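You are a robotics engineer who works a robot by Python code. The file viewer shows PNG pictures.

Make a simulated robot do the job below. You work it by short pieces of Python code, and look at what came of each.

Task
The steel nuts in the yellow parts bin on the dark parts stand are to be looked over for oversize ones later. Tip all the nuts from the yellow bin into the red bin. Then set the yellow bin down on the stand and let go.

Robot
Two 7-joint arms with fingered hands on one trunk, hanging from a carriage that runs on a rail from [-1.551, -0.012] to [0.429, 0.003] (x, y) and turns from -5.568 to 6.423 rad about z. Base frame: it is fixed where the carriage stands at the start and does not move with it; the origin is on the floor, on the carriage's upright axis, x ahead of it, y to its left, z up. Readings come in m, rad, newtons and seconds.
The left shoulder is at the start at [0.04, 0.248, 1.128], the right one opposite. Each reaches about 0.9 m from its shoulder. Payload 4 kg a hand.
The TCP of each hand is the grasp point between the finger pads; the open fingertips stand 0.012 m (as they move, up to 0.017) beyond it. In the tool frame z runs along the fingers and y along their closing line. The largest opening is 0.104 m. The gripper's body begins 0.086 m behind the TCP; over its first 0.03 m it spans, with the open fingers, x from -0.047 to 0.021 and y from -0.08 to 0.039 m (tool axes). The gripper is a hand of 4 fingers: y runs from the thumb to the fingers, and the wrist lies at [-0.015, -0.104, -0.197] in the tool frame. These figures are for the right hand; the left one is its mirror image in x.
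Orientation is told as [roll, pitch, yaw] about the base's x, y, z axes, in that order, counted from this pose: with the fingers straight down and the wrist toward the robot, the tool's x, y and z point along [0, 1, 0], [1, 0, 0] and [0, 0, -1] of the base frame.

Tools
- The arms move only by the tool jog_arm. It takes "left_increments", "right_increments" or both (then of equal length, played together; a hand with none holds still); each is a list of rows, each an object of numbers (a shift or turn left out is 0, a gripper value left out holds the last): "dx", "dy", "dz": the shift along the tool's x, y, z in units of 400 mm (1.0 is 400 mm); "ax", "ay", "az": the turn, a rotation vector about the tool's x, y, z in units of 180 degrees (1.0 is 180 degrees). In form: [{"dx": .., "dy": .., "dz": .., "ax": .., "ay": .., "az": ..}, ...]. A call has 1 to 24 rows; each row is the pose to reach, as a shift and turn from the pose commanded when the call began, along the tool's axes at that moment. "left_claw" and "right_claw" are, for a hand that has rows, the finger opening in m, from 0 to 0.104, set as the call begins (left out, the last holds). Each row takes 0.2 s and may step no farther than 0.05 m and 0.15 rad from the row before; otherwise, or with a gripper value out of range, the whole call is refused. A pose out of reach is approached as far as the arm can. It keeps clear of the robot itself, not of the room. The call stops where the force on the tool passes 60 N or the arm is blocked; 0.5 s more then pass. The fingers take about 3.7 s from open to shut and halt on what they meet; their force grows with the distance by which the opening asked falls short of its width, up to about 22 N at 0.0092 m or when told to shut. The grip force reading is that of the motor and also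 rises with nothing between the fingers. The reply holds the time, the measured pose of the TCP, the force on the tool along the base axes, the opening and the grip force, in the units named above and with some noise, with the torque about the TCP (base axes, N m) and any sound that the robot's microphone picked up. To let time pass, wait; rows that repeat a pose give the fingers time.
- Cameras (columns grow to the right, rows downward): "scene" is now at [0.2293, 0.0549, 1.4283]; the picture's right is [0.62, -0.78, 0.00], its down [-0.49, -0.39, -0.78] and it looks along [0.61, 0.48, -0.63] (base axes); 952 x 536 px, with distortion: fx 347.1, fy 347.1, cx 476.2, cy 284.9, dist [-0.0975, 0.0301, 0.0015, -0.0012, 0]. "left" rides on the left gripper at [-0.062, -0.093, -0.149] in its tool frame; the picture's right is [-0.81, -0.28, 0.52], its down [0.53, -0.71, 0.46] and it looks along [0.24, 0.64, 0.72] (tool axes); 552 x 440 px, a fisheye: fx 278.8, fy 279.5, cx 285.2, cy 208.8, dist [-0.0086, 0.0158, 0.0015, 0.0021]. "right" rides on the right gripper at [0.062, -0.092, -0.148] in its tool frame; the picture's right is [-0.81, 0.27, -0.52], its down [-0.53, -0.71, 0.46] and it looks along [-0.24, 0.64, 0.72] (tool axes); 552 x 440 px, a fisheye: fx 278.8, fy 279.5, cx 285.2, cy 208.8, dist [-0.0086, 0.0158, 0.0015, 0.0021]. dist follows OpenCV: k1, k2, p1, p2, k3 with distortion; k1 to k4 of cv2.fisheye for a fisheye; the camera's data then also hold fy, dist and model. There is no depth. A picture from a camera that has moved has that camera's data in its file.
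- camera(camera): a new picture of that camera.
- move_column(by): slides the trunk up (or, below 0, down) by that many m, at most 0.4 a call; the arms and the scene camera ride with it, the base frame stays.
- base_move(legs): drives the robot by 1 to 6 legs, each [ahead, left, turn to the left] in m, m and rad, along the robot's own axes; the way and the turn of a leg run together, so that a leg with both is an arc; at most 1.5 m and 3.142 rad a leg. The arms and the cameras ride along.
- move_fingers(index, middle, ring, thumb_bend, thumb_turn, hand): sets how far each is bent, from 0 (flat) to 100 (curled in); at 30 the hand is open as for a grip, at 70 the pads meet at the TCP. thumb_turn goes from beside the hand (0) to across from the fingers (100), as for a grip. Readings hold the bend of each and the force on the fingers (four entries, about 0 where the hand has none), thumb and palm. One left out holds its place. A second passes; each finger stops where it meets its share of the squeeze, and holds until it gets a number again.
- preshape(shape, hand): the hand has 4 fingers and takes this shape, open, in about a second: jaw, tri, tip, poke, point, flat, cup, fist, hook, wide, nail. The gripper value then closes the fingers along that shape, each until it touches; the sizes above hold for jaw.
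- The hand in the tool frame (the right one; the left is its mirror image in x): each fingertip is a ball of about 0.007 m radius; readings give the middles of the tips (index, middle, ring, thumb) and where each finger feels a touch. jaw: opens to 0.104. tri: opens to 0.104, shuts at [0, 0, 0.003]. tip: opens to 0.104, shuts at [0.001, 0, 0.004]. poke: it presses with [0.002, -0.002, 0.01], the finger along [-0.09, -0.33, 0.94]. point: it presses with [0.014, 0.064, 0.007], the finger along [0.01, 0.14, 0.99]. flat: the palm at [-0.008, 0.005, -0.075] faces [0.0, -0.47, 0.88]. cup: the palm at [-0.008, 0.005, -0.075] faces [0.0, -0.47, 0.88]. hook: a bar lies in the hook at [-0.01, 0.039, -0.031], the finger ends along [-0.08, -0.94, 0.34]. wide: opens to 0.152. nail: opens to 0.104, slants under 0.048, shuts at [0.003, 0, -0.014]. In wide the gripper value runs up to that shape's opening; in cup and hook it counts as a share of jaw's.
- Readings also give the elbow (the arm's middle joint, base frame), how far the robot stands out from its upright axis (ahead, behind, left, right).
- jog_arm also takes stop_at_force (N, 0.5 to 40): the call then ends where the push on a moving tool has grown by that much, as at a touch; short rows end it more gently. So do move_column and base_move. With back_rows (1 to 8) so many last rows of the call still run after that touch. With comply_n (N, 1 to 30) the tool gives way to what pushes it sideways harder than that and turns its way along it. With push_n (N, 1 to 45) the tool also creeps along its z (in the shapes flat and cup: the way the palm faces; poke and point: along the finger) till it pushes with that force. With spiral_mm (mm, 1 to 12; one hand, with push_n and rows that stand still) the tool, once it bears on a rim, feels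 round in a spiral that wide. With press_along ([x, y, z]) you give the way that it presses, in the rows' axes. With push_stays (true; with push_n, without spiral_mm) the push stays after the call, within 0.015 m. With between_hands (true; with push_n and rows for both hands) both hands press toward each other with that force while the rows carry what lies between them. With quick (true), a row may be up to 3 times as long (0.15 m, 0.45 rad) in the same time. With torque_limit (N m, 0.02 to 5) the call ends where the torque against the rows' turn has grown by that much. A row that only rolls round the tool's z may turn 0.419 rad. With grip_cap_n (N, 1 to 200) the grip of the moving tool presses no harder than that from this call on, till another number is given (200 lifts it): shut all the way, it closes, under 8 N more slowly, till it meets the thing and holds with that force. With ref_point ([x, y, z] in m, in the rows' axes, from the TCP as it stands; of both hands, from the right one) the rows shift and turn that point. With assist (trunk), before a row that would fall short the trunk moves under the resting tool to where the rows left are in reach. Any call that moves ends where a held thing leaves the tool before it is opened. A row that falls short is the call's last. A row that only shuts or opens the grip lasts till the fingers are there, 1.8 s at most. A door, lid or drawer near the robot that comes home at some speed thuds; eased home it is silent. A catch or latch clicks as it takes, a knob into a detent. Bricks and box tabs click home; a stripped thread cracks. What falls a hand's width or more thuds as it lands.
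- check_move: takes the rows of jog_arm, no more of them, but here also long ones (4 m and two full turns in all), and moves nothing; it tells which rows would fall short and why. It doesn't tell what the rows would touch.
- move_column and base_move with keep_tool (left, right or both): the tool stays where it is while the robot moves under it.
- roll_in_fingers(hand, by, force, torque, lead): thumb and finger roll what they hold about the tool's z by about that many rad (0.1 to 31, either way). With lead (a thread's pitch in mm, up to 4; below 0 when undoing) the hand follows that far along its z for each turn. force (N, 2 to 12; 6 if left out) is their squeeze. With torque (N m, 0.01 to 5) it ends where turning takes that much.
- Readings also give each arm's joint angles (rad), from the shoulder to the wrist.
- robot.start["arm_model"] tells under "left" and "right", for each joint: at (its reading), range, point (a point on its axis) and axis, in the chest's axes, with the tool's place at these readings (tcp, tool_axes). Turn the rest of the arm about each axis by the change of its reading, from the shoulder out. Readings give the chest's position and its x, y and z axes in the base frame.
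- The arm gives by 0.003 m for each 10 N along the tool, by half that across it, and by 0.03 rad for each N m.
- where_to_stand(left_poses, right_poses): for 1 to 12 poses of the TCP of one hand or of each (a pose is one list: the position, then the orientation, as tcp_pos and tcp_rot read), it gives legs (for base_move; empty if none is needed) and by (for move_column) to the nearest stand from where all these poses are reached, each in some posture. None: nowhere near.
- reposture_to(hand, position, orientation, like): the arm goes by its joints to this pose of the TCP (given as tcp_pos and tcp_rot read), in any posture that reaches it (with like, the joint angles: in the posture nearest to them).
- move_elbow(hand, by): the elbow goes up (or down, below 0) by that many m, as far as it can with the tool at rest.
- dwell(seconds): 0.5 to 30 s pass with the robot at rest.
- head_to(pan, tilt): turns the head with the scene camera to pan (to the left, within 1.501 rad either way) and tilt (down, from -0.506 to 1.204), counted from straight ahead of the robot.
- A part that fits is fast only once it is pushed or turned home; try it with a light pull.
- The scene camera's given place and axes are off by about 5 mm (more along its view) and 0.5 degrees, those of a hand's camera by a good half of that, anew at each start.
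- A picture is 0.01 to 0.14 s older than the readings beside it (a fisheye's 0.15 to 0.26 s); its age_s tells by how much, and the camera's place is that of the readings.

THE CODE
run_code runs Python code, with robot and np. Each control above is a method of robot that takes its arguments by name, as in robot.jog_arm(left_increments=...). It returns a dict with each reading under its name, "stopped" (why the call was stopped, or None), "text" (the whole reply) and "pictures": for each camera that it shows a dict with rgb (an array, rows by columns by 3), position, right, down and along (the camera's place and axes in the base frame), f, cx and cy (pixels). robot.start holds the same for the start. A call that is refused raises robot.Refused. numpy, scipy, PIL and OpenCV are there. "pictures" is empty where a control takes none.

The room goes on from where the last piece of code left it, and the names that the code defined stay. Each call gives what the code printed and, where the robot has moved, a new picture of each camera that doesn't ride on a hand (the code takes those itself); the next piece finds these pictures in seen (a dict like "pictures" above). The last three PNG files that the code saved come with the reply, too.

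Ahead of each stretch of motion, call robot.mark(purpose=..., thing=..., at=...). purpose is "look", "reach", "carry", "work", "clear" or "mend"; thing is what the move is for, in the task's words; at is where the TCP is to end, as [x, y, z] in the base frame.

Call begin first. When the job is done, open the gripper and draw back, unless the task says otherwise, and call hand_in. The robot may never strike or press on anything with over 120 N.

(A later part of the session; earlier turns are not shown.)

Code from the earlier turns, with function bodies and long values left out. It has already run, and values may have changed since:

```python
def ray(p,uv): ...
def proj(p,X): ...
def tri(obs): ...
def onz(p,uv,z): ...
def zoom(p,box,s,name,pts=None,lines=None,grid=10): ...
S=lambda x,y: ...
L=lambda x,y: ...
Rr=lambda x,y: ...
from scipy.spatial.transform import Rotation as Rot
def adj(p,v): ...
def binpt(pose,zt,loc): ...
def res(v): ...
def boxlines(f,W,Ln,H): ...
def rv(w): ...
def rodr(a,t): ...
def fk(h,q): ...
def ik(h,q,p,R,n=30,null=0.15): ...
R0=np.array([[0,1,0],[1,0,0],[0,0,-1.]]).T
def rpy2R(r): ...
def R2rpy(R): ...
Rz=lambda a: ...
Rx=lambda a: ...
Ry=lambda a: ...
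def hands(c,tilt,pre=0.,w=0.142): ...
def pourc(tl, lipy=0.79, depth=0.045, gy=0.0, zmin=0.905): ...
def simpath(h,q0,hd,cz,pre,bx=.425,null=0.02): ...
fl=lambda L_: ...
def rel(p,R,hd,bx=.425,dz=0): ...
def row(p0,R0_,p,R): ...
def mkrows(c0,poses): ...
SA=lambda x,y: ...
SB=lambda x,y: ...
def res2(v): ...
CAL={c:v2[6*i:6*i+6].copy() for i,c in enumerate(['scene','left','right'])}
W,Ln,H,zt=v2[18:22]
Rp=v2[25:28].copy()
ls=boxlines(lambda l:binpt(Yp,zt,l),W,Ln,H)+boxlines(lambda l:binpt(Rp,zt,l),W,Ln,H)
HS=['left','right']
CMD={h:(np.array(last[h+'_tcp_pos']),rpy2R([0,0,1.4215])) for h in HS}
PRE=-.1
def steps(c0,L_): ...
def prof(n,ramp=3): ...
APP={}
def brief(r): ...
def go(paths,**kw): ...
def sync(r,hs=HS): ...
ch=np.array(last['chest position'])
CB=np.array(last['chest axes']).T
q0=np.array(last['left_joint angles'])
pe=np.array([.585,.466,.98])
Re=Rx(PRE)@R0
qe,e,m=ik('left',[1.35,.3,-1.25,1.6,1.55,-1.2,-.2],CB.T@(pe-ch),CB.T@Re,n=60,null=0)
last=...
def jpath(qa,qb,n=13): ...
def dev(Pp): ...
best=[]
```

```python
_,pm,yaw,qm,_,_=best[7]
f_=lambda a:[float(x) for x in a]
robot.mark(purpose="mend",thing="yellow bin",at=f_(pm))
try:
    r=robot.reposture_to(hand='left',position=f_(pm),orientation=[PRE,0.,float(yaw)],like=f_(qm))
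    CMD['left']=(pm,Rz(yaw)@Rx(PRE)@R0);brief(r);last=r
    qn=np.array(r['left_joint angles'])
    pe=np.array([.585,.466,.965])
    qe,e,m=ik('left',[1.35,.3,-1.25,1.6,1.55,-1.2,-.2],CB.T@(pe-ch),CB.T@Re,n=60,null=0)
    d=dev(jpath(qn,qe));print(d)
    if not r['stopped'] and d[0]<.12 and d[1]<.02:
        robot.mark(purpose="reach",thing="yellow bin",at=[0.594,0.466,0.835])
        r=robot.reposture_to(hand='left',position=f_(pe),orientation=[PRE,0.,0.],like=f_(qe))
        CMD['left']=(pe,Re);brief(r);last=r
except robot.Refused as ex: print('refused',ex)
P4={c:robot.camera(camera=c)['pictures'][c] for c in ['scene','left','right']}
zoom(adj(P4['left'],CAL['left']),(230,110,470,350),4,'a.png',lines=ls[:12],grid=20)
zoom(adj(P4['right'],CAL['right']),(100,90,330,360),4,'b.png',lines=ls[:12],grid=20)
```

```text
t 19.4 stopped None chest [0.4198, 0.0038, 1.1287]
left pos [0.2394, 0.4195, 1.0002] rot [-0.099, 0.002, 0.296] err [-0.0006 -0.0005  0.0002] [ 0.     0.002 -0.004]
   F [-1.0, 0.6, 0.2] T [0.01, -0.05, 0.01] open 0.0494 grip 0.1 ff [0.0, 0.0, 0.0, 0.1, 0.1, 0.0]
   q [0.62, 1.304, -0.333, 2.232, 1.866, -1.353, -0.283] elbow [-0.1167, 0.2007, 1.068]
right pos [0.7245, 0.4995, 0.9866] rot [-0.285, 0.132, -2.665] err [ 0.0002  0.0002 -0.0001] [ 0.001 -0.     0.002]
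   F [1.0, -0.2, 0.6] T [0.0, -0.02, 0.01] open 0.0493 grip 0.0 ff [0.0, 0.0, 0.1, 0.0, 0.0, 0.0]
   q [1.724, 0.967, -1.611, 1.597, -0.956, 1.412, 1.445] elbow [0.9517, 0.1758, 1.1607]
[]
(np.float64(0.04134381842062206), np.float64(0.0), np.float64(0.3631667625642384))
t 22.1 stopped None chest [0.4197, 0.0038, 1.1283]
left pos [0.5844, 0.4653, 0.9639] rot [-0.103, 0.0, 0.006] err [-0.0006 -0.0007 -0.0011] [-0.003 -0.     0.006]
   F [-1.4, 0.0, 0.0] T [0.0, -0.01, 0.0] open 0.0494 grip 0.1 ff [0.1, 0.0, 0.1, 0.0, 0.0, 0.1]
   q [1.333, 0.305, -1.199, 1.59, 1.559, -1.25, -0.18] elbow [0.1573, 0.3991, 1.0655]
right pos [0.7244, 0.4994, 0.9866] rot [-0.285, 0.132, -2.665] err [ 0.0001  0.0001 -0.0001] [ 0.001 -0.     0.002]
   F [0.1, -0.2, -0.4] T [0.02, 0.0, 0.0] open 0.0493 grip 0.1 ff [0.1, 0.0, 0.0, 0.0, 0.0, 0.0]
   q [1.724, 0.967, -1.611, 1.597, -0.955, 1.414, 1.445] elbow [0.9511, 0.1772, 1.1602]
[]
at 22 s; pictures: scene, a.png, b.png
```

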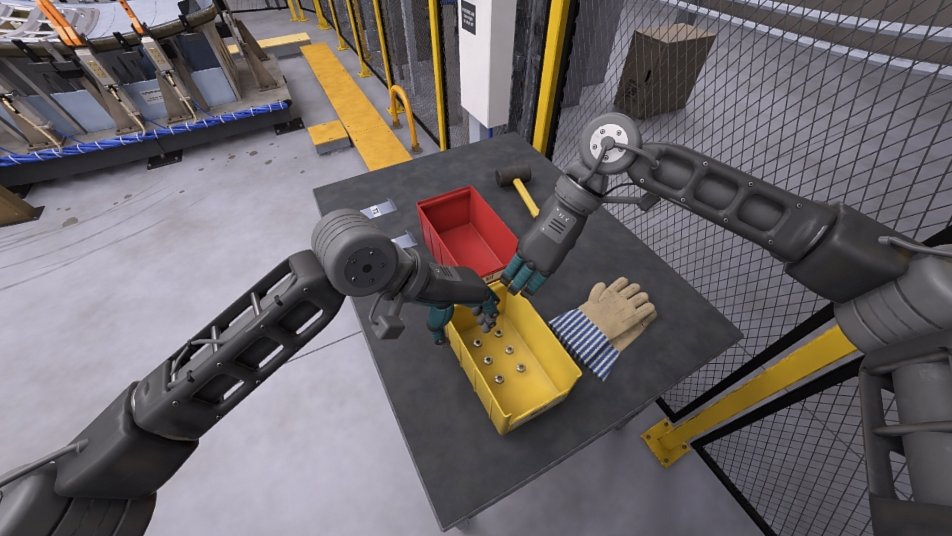

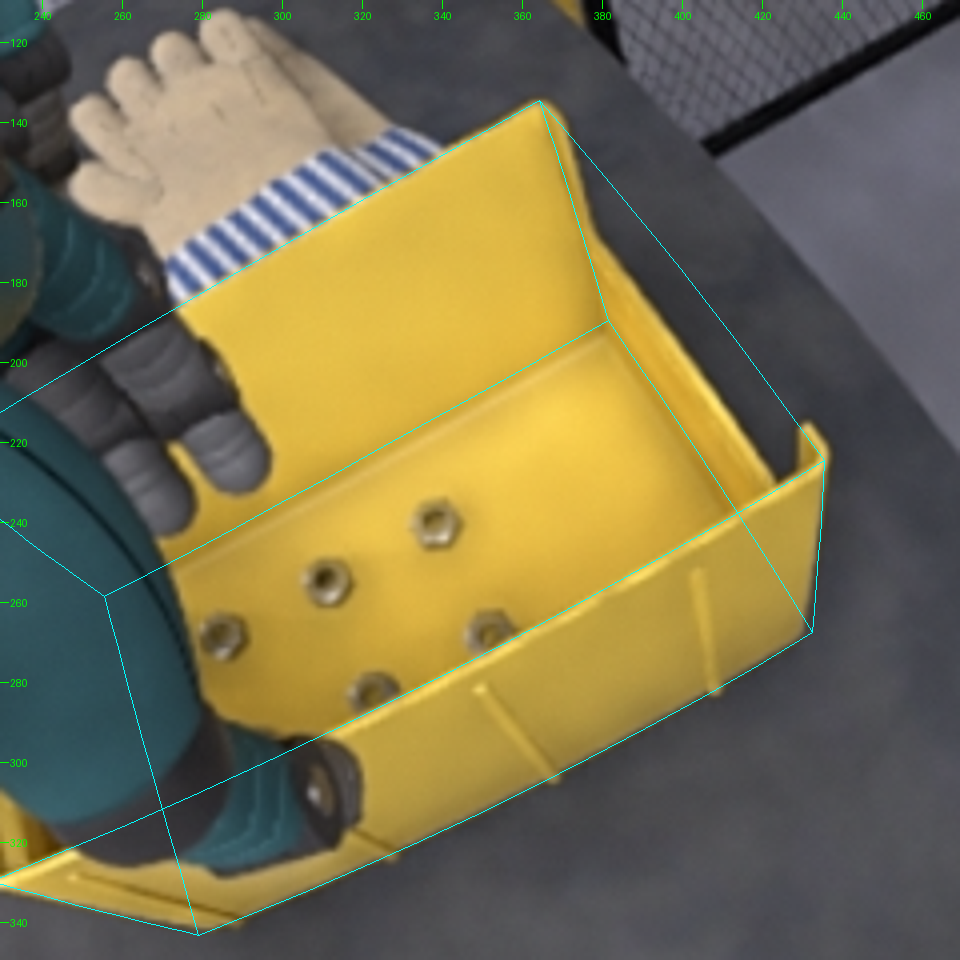

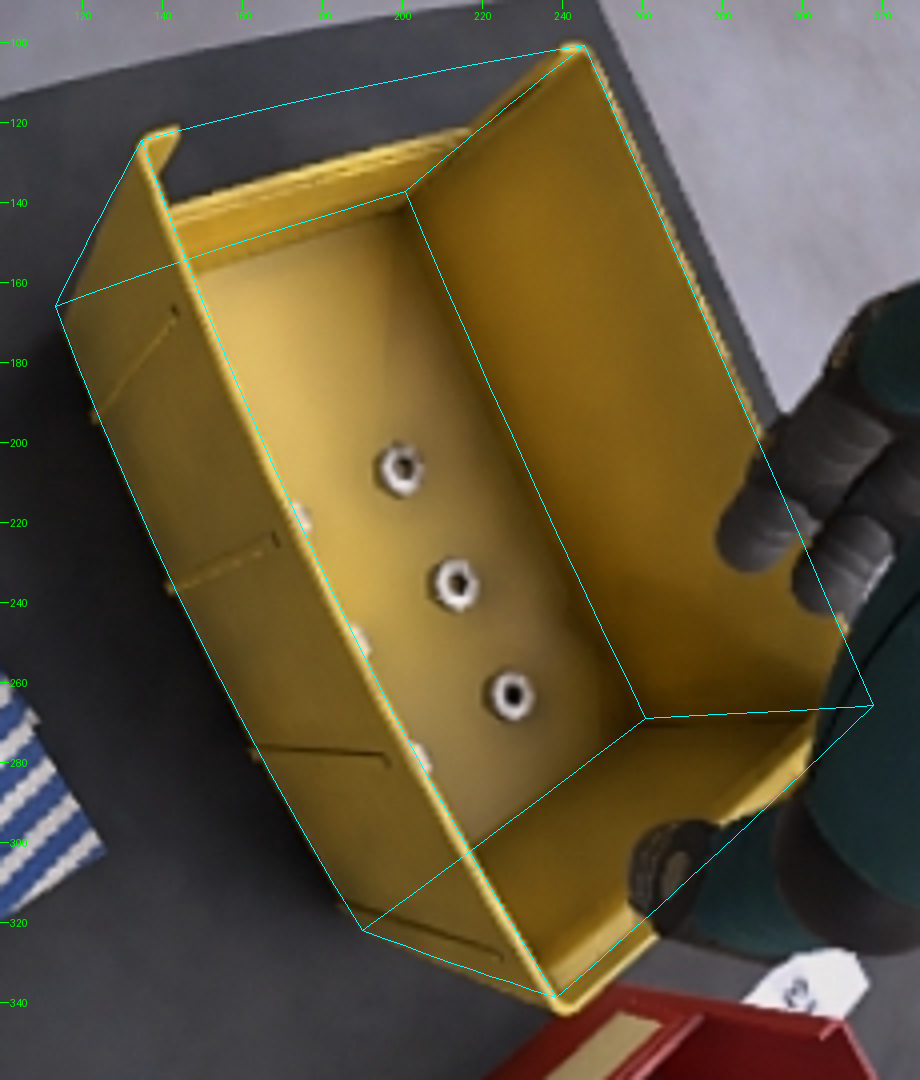

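```python
from scipy.interpolate import PchipInterpolator
GW=0.148;DEP=0.042
G0=np.array([.6643,.4657,zt+H-DEP])
def slerp(Ra,Rb,s_): return rv(Rot.from_matrix(Rb@Ra.T).as_rotvec()*s_)@Ra
sm=lambda t:(lambda u:u*u*(3-2*u))(np.clip(t,0,1))
DESC={}
for h in HS:
    pe,Re=hands(G0,0,PRE,GW)[h];L_=[];n=13
    for i,s_ in enumerate(prof(n,3)):
        a=sm((i+1)/7.5);p=CMD[h][0]*(1-a)+pe*a;p[2]=CMD[h][0][2]*(1-s_)+pe[2]*s_
        L_.append((p,slerp(CMD[h][1],Re,a)))
    DESC[h]=L_;print(h,steps(CMD[h],L_));print(np.array([p for p,R in L_[4:9]]))
def pc(t,ly,zm=.904): return pourc(t,ly,DEP,0,zm)
def clearance(c,t):
    g=np.array([0,0,H-DEP]);pts=[]
    for a in np.linspace(-1,1,41): pts+=[(0,a*Ln/2,0),(0,-Ln/2,(a+1)/2*H),(0,Ln/2,(a+1)/2*H),(0,a*Ln/2,H)]
    Q=(np.array(pts)-g)@Rx(t).T+c
    dy=np.maximum(np.abs(Q[:,1]-Rp[1])-Ln/2,0);dz_=np.maximum(Q[:,2]-(zt+H),0)
    return np.hypot(dy,dz_).min(),Q[:,2].min()-zt
K=np.array([np.r_[G0,0],np.r_[G0+[0,0,.05],0],[.672,.49,.975,.12],[.70,.585,1.025,.45],[.725,.685,1.047,.85],np.r_[pc(1.2,.73,.908),1.2]])
U=np.array([0,.14,.36,.58,.8,1]);CP=PchipInterpolator(U,K)
for u in np.linspace(0,1,15): k=CP(u);print(np.round(k,3),np.round(clearance(k[:3],k[3]),3))
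lipy=PchipInterpolator([1.2,1.55,1.85,2.1,2.5],[.73,.775,.795,.797,.79])
def pourk(t): return pc(t,float(lipy(t)),float(np.interp(t,[1.2,1.57,1.9,2.5],[.908,.914,.904,.904])))
for t in np.linspace(1.2,2.4,9): print(round(t,2),pourk(t),np.round(clearance(pourk(t),t),3))
seq=[(CP(u)[:3],CP(u)[3]) for u in (.14,.36,.58,.8,1)]+[(pourk(t),t) for t in (1.4,1.6,1.85,2.1,2.35)]
seq=seq+seq[-2::-1]+[(G0,0)]
rows={h:mkrows(CMD[h],[DESC[h][6],DESC[h][-1]]+[hands(c,t,PRE,GW)[h] for c,t in seq]) for h in HS}
print(robot.check_move(left_increments=rows['left'],right_increments=rows['right'])['text'])
```

```text
left (np.float64(0.01274092303225776), 0.0)
[[0.5889 0.4658 0.9206]
 [0.5897 0.4657 0.9079]
 [0.5902 0.4657 0.8952]
 [0.5903 0.4657 0.8825]
 [0.5903 0.4657 0.8698]]
right (np.float64(0.016521144505680346), 0.12679948479719655)
[[0.7347 0.4744 0.9347]
 [0.7368 0.4692 0.9198]
 [0.7381 0.4661 0.9049]
 [0.7383 0.4657 0.8901]
 [0.7383 0.4657 0.8752]]
[0.664 0.466 0.838 0.   ] [ 0.068 -0.   ]
[0.664 0.466 0.863 0.   ] [0.068 0.025]
[0.664 0.466 0.889 0.   ] [0.068 0.051]
[0.665 0.469 0.918 0.019] [0.063 0.078]
[0.668 0.478 0.949 0.062] [0.052 0.104]
[0.672 0.489 0.974 0.118] [0.047 0.123]
[0.678 0.511 0.994 0.198] [0.061 0.135]
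[0.689 0.545 1.011 0.312] [0.078 0.141]
[0.699 0.581 1.024 0.436] [0.081 0.144]
[0.708 0.614 1.034 0.559] [0.071 0.147]
[0.717 0.647 1.042 0.692] [0.048 0.149]
[0.724 0.679 1.047 0.824] [0.029 0.149]
[0.728 0.708 1.047 0.951] [0.028 0.148]
[0.73  0.736 1.046 1.076] [0.028 0.148]
[0.732 0.762 1.044 1.2  ] [0.028 0.148]
1.2 [0.7315 0.7621 1.0438] [0.028 0.148]
1.35 [0.7315 0.7676 1.04  ] [0.03  0.151]
1.5 [0.7315 0.7681 1.0334] [0.033 0.153]
1.65 [0.7315 0.7643 1.0298] [0.032 0.152]
1.8 [0.7315 0.7574 1.0288] [0.027 0.147]
1.95 [0.7315 0.7439 1.0266] [0.024 0.144]
2.1 [0.7315 0.7299 1.0247] [0.024 0.144]
2.25 [0.7315 0.7155 1.0201] [0.024 0.144]
2.4 [0.7315 0.701  1.0128] [0.024 0.144]
every row is in reach
left fingertips at the last pose, as now bent (base frame): [[0.622, 0.459, 0.835], [0.622, 0.476, 0.833], [0.623, 0.493, 0.835], [0.558, 0.465, 0.835]]
right fingertips at the last pose, as now bent (base frame): [[0.706, 0.46, 0.833], [0.705, 0.477, 0.831], [0.705, 0.493, 0.834], [0.769, 0.467, 0.833]]
at 22 s; pictures: scene
```

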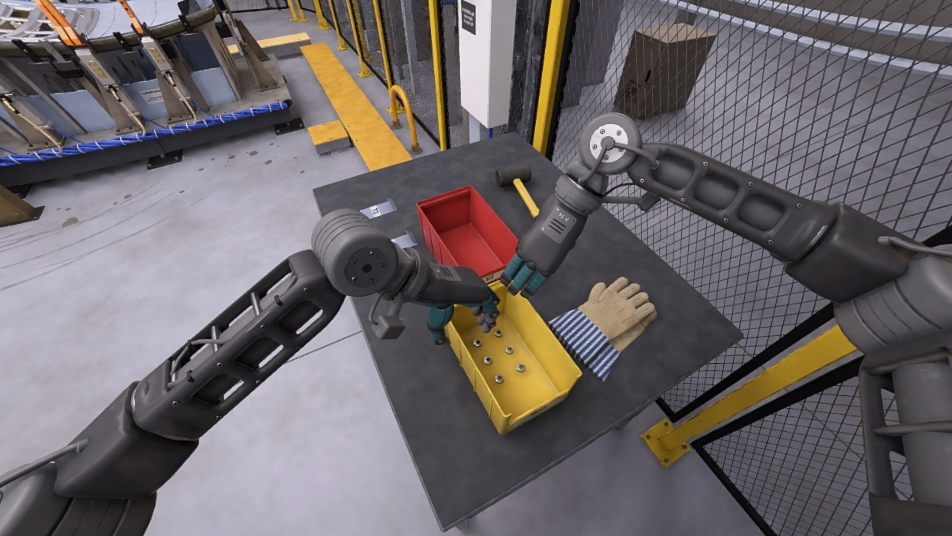

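```python
def go(paths,**kw):
    global last
    rows={h+'_increments':mkrows(CMD[h],paths[h]) for h in paths}
    r=robot.jog_arm(**rows,**kw)
    r['bad']=bool(r['stopped']) or 'out of reach' in r['text']
    for h in paths:
        CMD[h]=paths[h][-1] if not r['bad'] else (np.array(r[h+'_tcp_pos']),rpy2R(r[h+'_tcp_rot']))
    brief(r);last=r;return r
def snap(): return {c:adj(robot.camera(camera=c)['pictures'][c],CAL[c]) for c in ['scene','left','right']}
robot.mark(purpose="reach",thing="yellow bin",at=f_(DESC['left'][-1][0]))
r=go(DESC,left_claw=0.036,right_claw=0.036)
Q=snap()
zoom(Q['left'],(200,100,552,440),3,'a.png',lines=ls[:12],grid=20)
zoom(Q['right'],(0,100,352,440),3,'b.png',lines=ls[:12],grid=20)
zoom(Q['scene'],(400,250,620,443),5,'c.png')
```

```text
t 25.1 stopped None chest [0.4198, 0.0038, 1.1291]
left pos [0.5905, 0.4636, 0.837] rot [-0.104, 0.001, -0.004] err [ 0.0002 -0.0021 -0.001 ] [-0.004  0.001 -0.004]
   F [-0.1, 0.0, 0.4] T [0.0, -0.01, 0.0] open 0.0365 grip 0.0 ff [0.0, 0.1, 0.1, 0.1, 0.0, 0.0]
   q [1.154, 0.304, -1.309, 1.536, 1.442, -1.082, -0.29] elbow [0.1572, 0.3829, 1.0068]
right pos [0.7385, 0.4674, 0.8364] rot [0.098, -0.003, -3.132] err [ 0.0002  0.0017 -0.0016] [0.002 0.003 0.01 ]
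   F [0.1, 0.0, -0.3] T [0.0, 0.02, -0.03] open 0.0373 grip 0.0 ff [0.0, 0.0, 0.1, 0.1, 0.1, 0.1]
   q [1.501, 0.97, -1.735, 1.518, -0.925, 1.229, 1.806] elbow [0.9499, 0.1729, 1.1086]
["left joints allow a turn about the tool's z of: [1.571, -3.142]", "right joints allow a turn about the tool's z of: [0.873, -5.236]"]
at 25 s; pictures: scene, a.png, b.png, c.png
```

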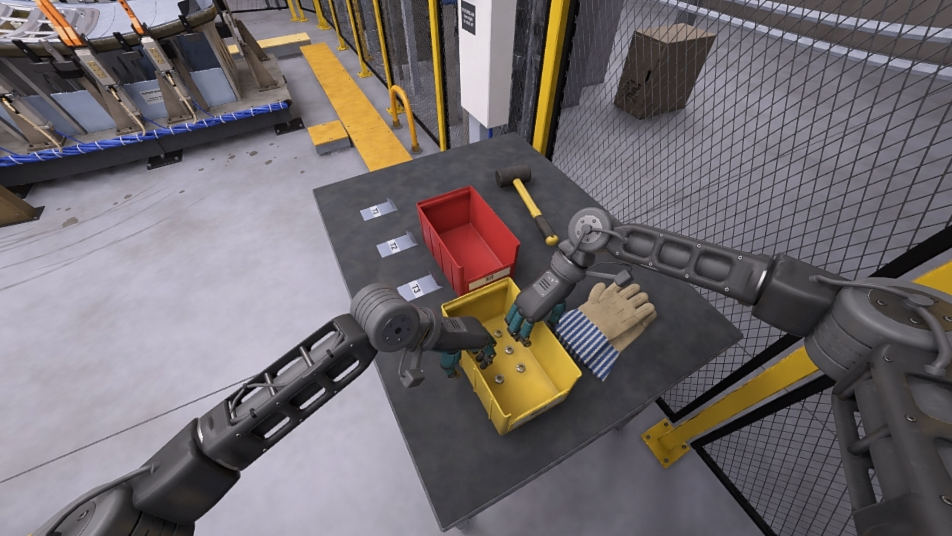

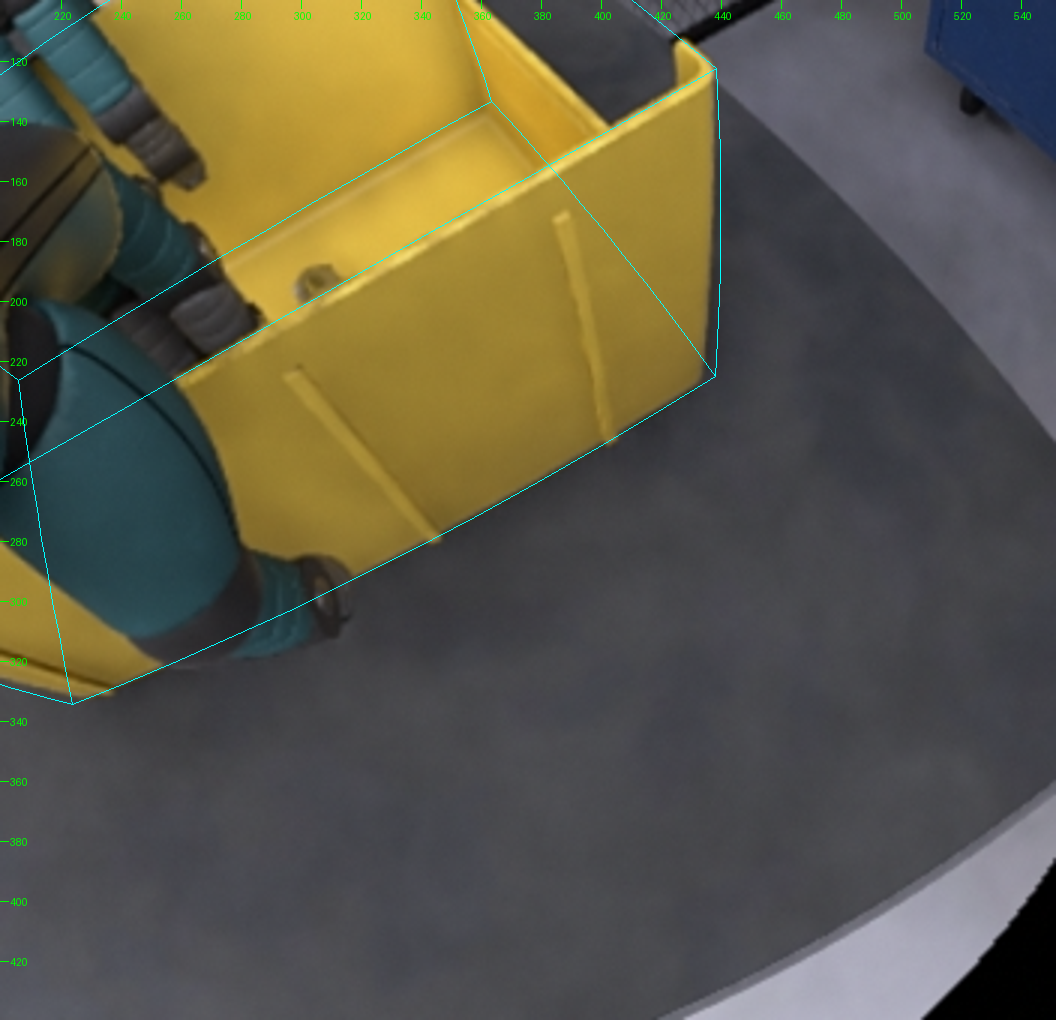

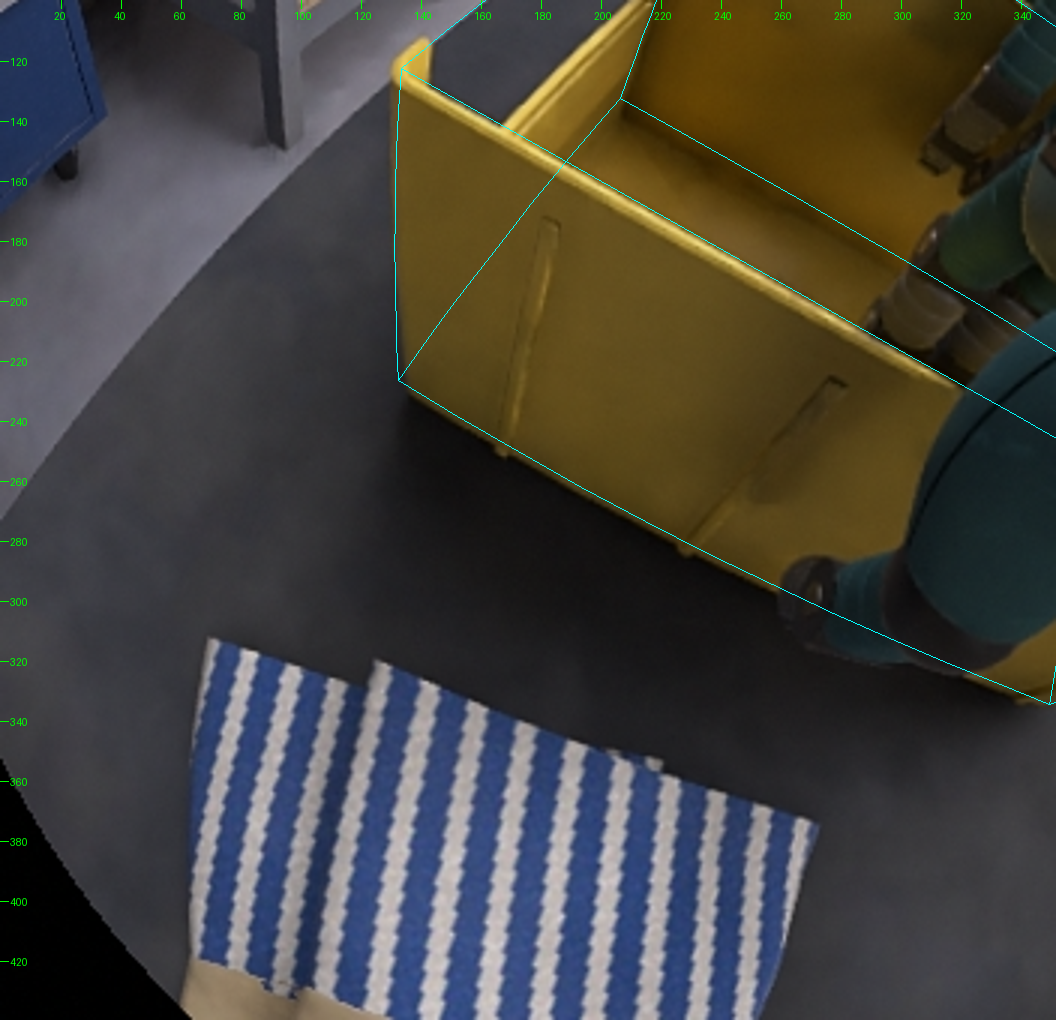

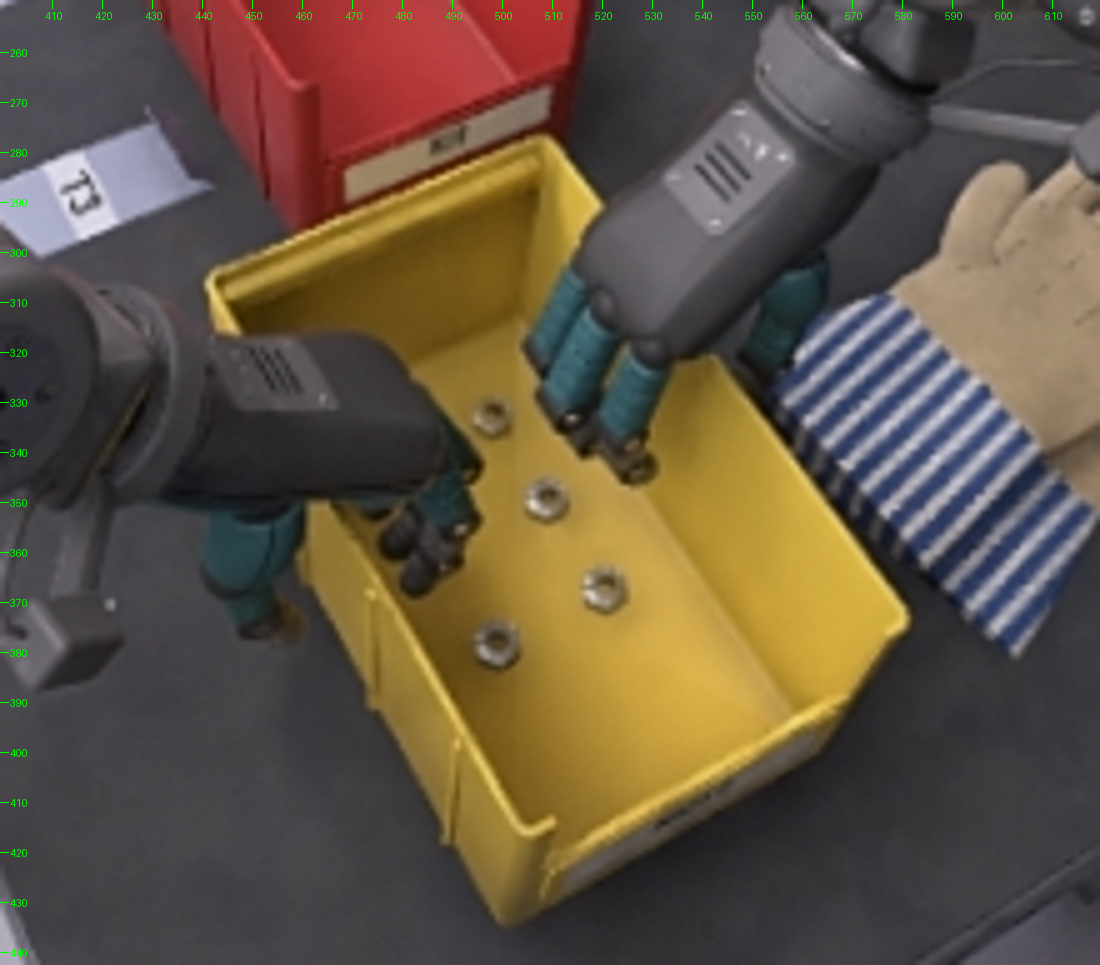

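```python
print(APP['right'][31][0],R2rpy(APP['right'][31][1]))
robot.mark(purpose="reach",thing="yellow bin",at=f_(CMD['left'][0]))
r=go({h:[CMD[h]] for h in HS},left_claw=0.0,right_claw=0.0)
print(r['left_fingertips'],r['right_fingertips'],r['left_bend'],r['right_bend'])
Q=snap()
zoom(Q['left'],(200,100,552,440),2,'a.png',lines=ls[:12],grid=20)
zoom(Q['right'],(0,100,352,440),2,'b.png',lines=ls[:12],grid=20)
zoom(Q['scene'],(400,250,620,443),4,'c.png')
```

```text
[0.7249 0.4991 0.9856] [-0.2848  0.1298 -2.6633]
t 27.9 stopped None chest [0.4198, 0.0036, 1.1291]
left pos [0.5908, 0.4637, 0.837] rot [-0.102, -0.001, -0.006] err [ 0.0005 -0.002  -0.001 ] [-0.002 -0.001 -0.006]
   F [2.7, -0.1, -0.4] T [0.04, -0.03, -0.08] open 0.0016 grip 22.1 ff [10.9, 7.1, 2.9, 0.1, 18.4, 0.0]
   q [1.154, 0.304, -1.307, 1.536, 1.442, -1.08, -0.293] elbow [0.1572, 0.3829, 1.0068]
right pos [0.7364, 0.4662, 0.8346] rot [0.098, -0.005, -3.131] err [-0.0019  0.0005 -0.0034] [0.002 0.005 0.011]
   F [-2.5, -1.3, 0.2] T [-0.01, 0.05, 0.13] open 0.0 grip 22.1 ff [10.1, 8.8, 2.5, 0.0, 19.2, 0.0]
   q [1.501, 0.97, -1.735, 1.52, -0.925, 1.23, 1.805] elbow [0.9499, 0.1729, 1.1086]
['left_mean force: [1.43, -0.11, 0.2]', 'left_touch: [[-0.0073, 0.0042, 0.004], [0.0111, 0.004, 0.0043], [0.0268, 0.0033, 0.0], [-0.0013, 0.0006, 0.0029]]', 'right_mean force: [-1.04, 0.05, 0.07]', 'right_touch: [[0.0039, 0.0011, 0.0034], [-0.0089, 0.0011, 0.0042], [-0.0272, 0.0005, 0.0002], [0.001, -0.0024, 0.0026]]', "left joints allow a turn about the tool's z of: [1.571, -3.142]", "right joints allow a turn about the tool's z of: [0.873, -5.236]"]
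[[-0.0079, 0.0084, 0.0037], [0.0109, 0.0079, 0.0043], [0.027, 0.0076, -0.0002], [-0.0013, -0.0042, 0.0017]] [[0.0051, 0.0054, 0.0034], [-0.0095, 0.0042, 0.0041], [-0.027, 0.0052, 0.0001], [0.0014, -0.0069, 0.0025]] [70.0, 69.0, 69.0, 72.0, 100.0] [71.0, 70.0, 71.0, 69.0, 100.0]
at 28 s; pictures: scene, a.png, b.png, c.png
```

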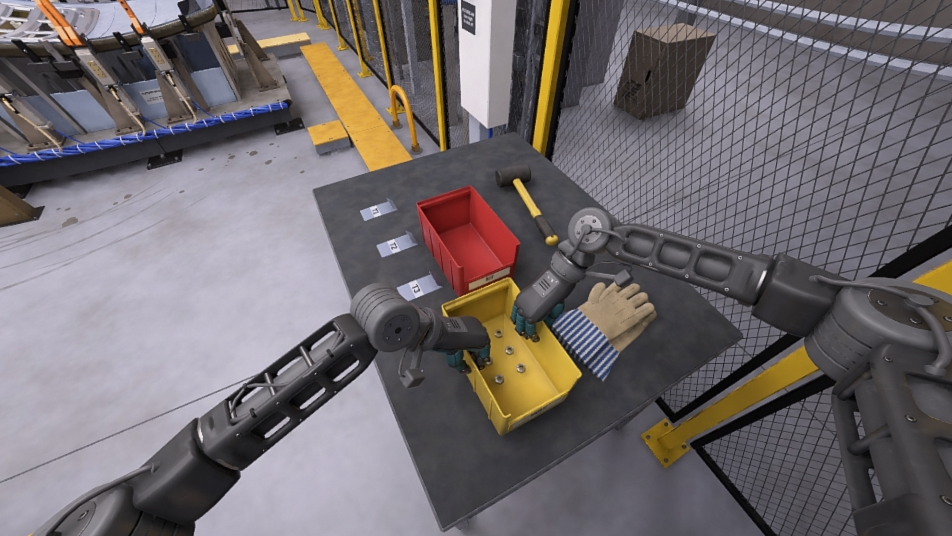

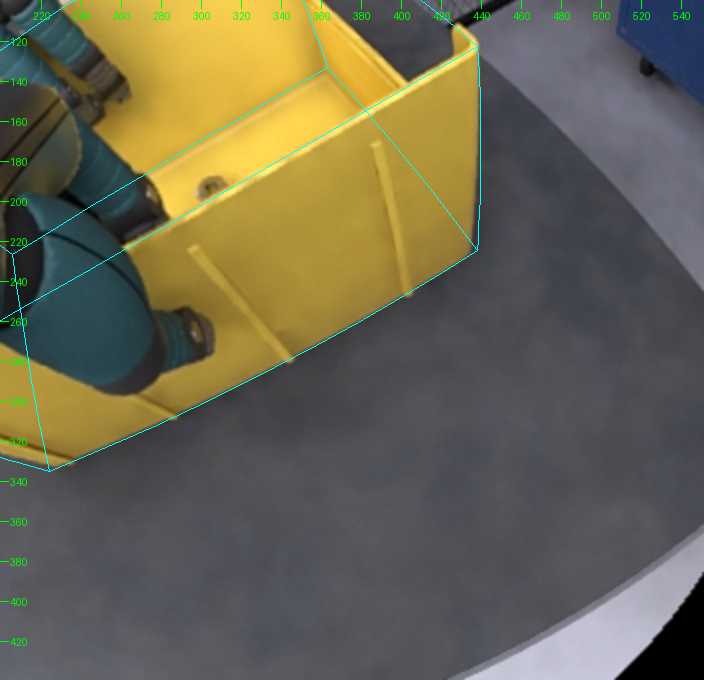

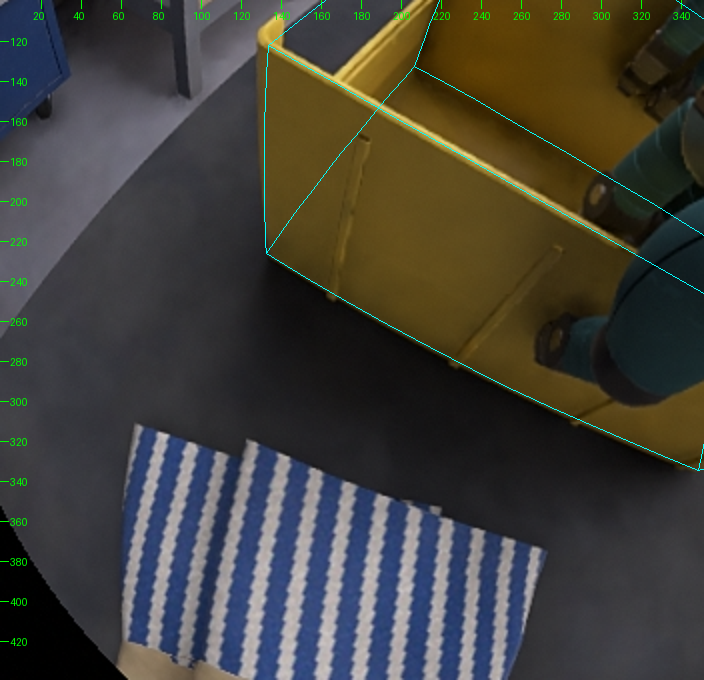

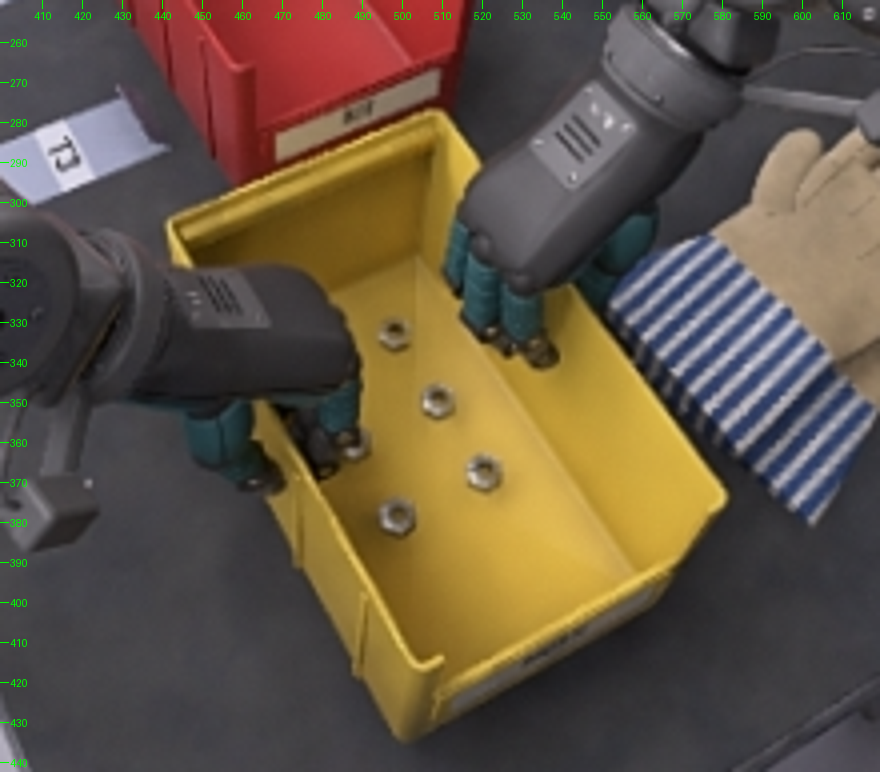

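```python
CMD['right']=(CMD['right'][0],Rz(.005)@CMD['right'][1])
GR={h:(CMD[h][0]-G0,CMD[h][1].copy()) for h in HS}
QG=Q;RG=r
def hold(c,t): return {h:(c+Rx(t)@GR[h][0],Rx(t)@GR[h][1]) for h in HS}
def paths(seq): return {h:[hold(c,t)[h] for c,t in seq] for h in HS}
def ylines(c,t): return [(c+Rx(t)@(a-G0),c+Rx(t)@(b-G0)) for a,b in ls[:12]]
robot.mark(purpose="carry",thing="yellow bin",at=f_(hold(K[-1][:3],1.2)['left'][0]))
seq=[(CP(u)[:3],CP(u)[3]) for u in (.015,.045,.09,.14,.18,.2)]
r=go(paths(seq))
Q=snap();yl=ylines(*seq[-1])
zoom(Q['left'],(200,100,552,440),2,'a.png',lines=yl,grid=20)
zoom(Q['right'],(0,100,352,440),2,'b.png',lines=yl,grid=20)
zoom(Q['scene'],(400,220,640,443),4,'c.png',lines=yl)
```

```text
t 29.4 stopped None chest [0.4196, 0.0039, 1.129]
left pos [0.5924, 0.4693, 0.9128] rot [-0.09, -0.002, -0.003] err [0.0013 0.0013 0.0005] [-0.002 -0.002 -0.003]
   F [3.9, 0.1, -1.9] T [-0.02, -0.06, -0.1] open 0.0015 grip 22.1 ff [11.2, 7.6, 3.3, 0.0, 18.0, 0.1]
   q [1.25, 0.295, -1.236, 1.567, 1.489, -1.187, -0.232] elbow [0.1578, 0.3919, 1.0401]
right pos [0.7377, 0.4671, 0.9091] rot [0.09, -0.005, -3.13] err [-0.0014 -0.0009 -0.0032] [-0.002  0.005  0.007]
   F [-4.9, -0.5, -2.2] T [-0.04, 0.06, 0.05] open 0.0 grip 22.1 ff [11.4, 9.4, 2.0, 0.0, 18.4, 0.0]
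   q [1.606, 0.998, -1.679, 1.557, -0.904, 1.339, 1.894] elbow [0.9526, 0.1665, 1.1327]
['left_touch: [[-0.0067, 0.0024, 0.0029], [0.0114, 0.0038, 0.0041], [0.0265, 0.0043, 0.0], [-0.0006, 0.0006, 0.0013]]', 'right_touch: [[0.0053, 0.0004, 0.0043], [-0.0094, 0.0009, 0.0042], [-0.0272, 0.0005, -0.0003], [0.0004, -0.0021, 0.002]]', "left joints allow a turn about the tool's z of: [1.571, -3.142]", "right joints allow a turn about the tool's z of: [0.873, -5.061]"]
at 29 s; pictures: scene, a.png, b.png, c.png
```

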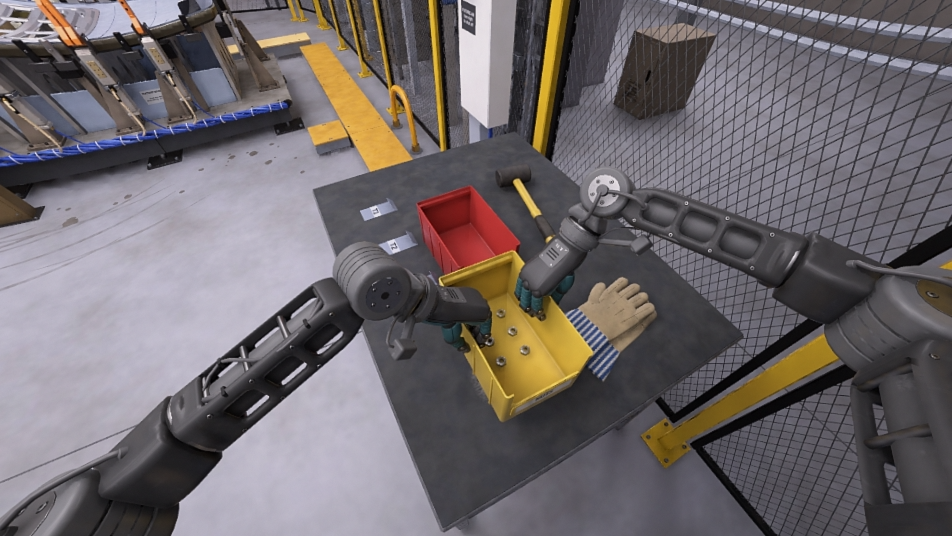

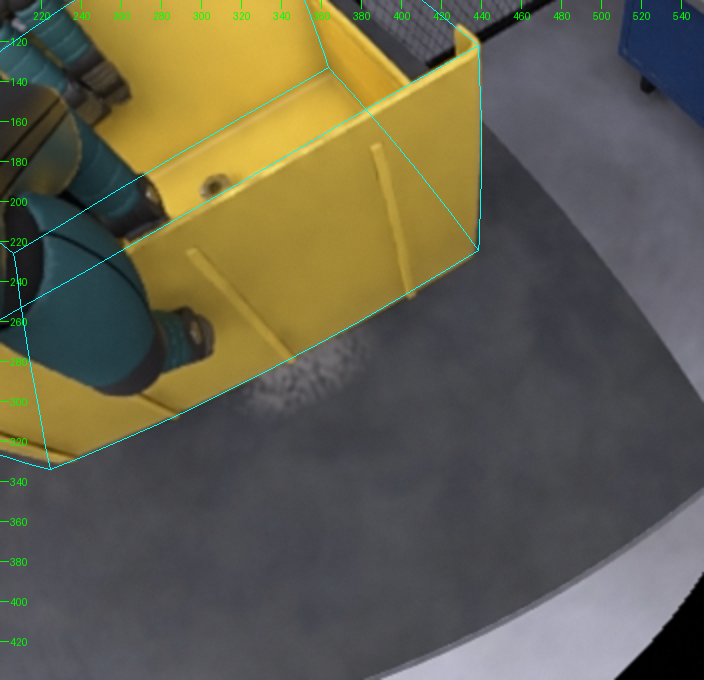

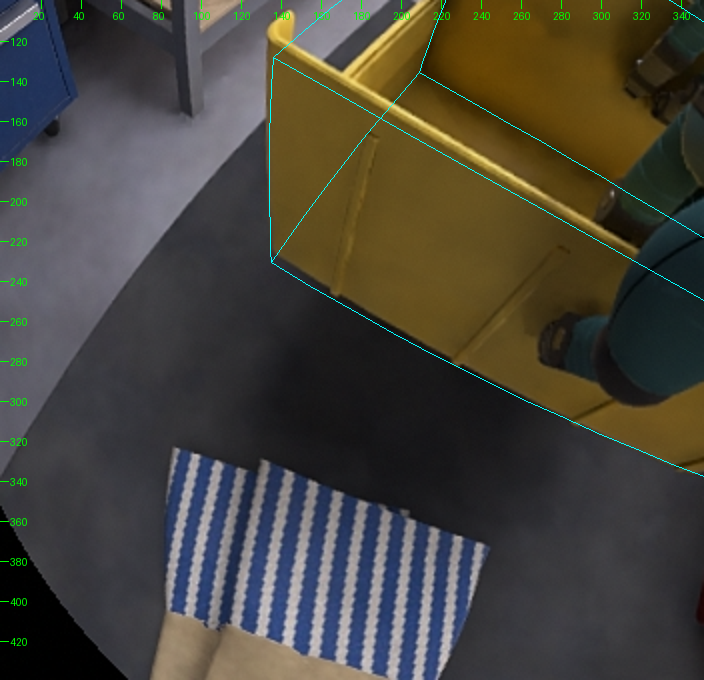

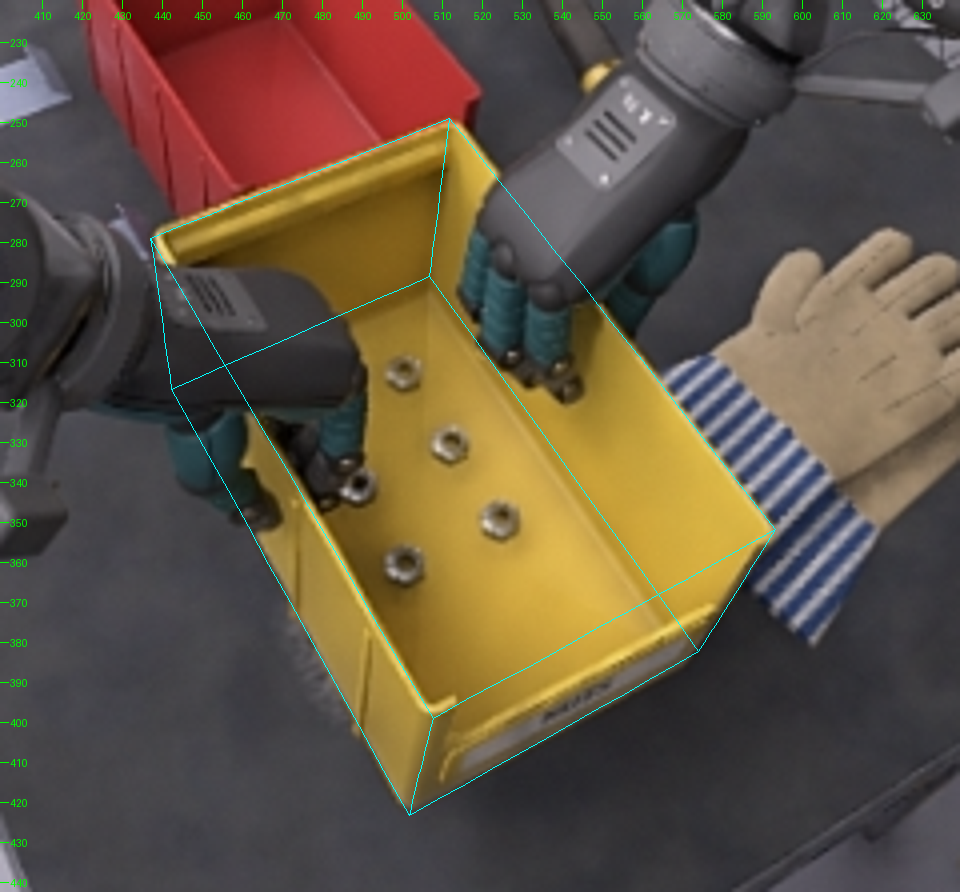

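```python
seq=[(CP(u)[:3],CP(u)[3]) for u in .2+.8*prof(21,3)]
pp=paths(seq);print([steps(CMD[h],pp[h]) for h in HS])
r=go(pp)
Q=snap();yl=ylines(*seq[-1])+ls[12:]
zoom(Q['left'],(150,0,552,440),2,'a.png',lines=yl,grid=20)
zoom(Q['right'],(0,0,402,440),2,'b.png',lines=yl,grid=20)
zoom(Q['scene'],(370,80,580,310),5,'c.png',lines=yl)
```

```text
[(np.float64(0.02548230250818225), 0.08317522232140741), (np.float64(0.02548230250818225), 0.08317522232140742)]
t 34.1 stopped None chest [0.42, 0.0027, 1.1277]
left pos [0.6579, 0.7599, 1.0428] rot [1.098, 0.003, -0.003] err [ 0.0004 -0.0022 -0.001 ] [-0.002  0.003 -0.003]
   F [2.1, -0.4, -2.1] T [-0.06, 0.1, -0.08] open 0.0015 grip 21.9 ff [11.1, 6.6, 3.6, 0.0, 18.1, 0.0]
   q [1.513, -0.019, -1.391, 0.904, 0.794, -0.593, -0.607] elbow [0.265, 0.3947, 1.1148]
right pos [0.8046, 0.762, 1.042] rot [-1.099, 0.008, -3.136] err [-0.0009 -0.0001 -0.0018] [-0.001 -0.003  0.004]
   F [-3.2, -0.2, -2.2] T [-0.1, -0.05, 0.09] open 0.0 grip 21.8 ff [11.0, 8.8, 2.0, 0.1, 18.8, 0.0]
   q [1.48, 0.7, -1.314, 0.913, -0.843, 0.812, 0.866] elbow [0.8967, 0.2424, 1.1099]
['left_touch: [[-0.0073, 0.003, 0.0036], [0.0111, 0.0026, 0.0041], [0.0281, 0.0032, 0.0001], [-0.0004, 0.001, 0.0027]]', 'right_touch: [[0.0049, 0.0014, 0.0038], [-0.0089, 0.0002, 0.005], [-0.027, 0.0006, -0.0001], [0.001, -0.0023, 0.0013]]', "left joints allow a turn about the tool's z of: [0.524, -1.745]", "right joints allow a turn about the tool's z of: [5.236, -3.665]"]
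at 34 s; pictures: scene, a.png, b.png, c.png
```

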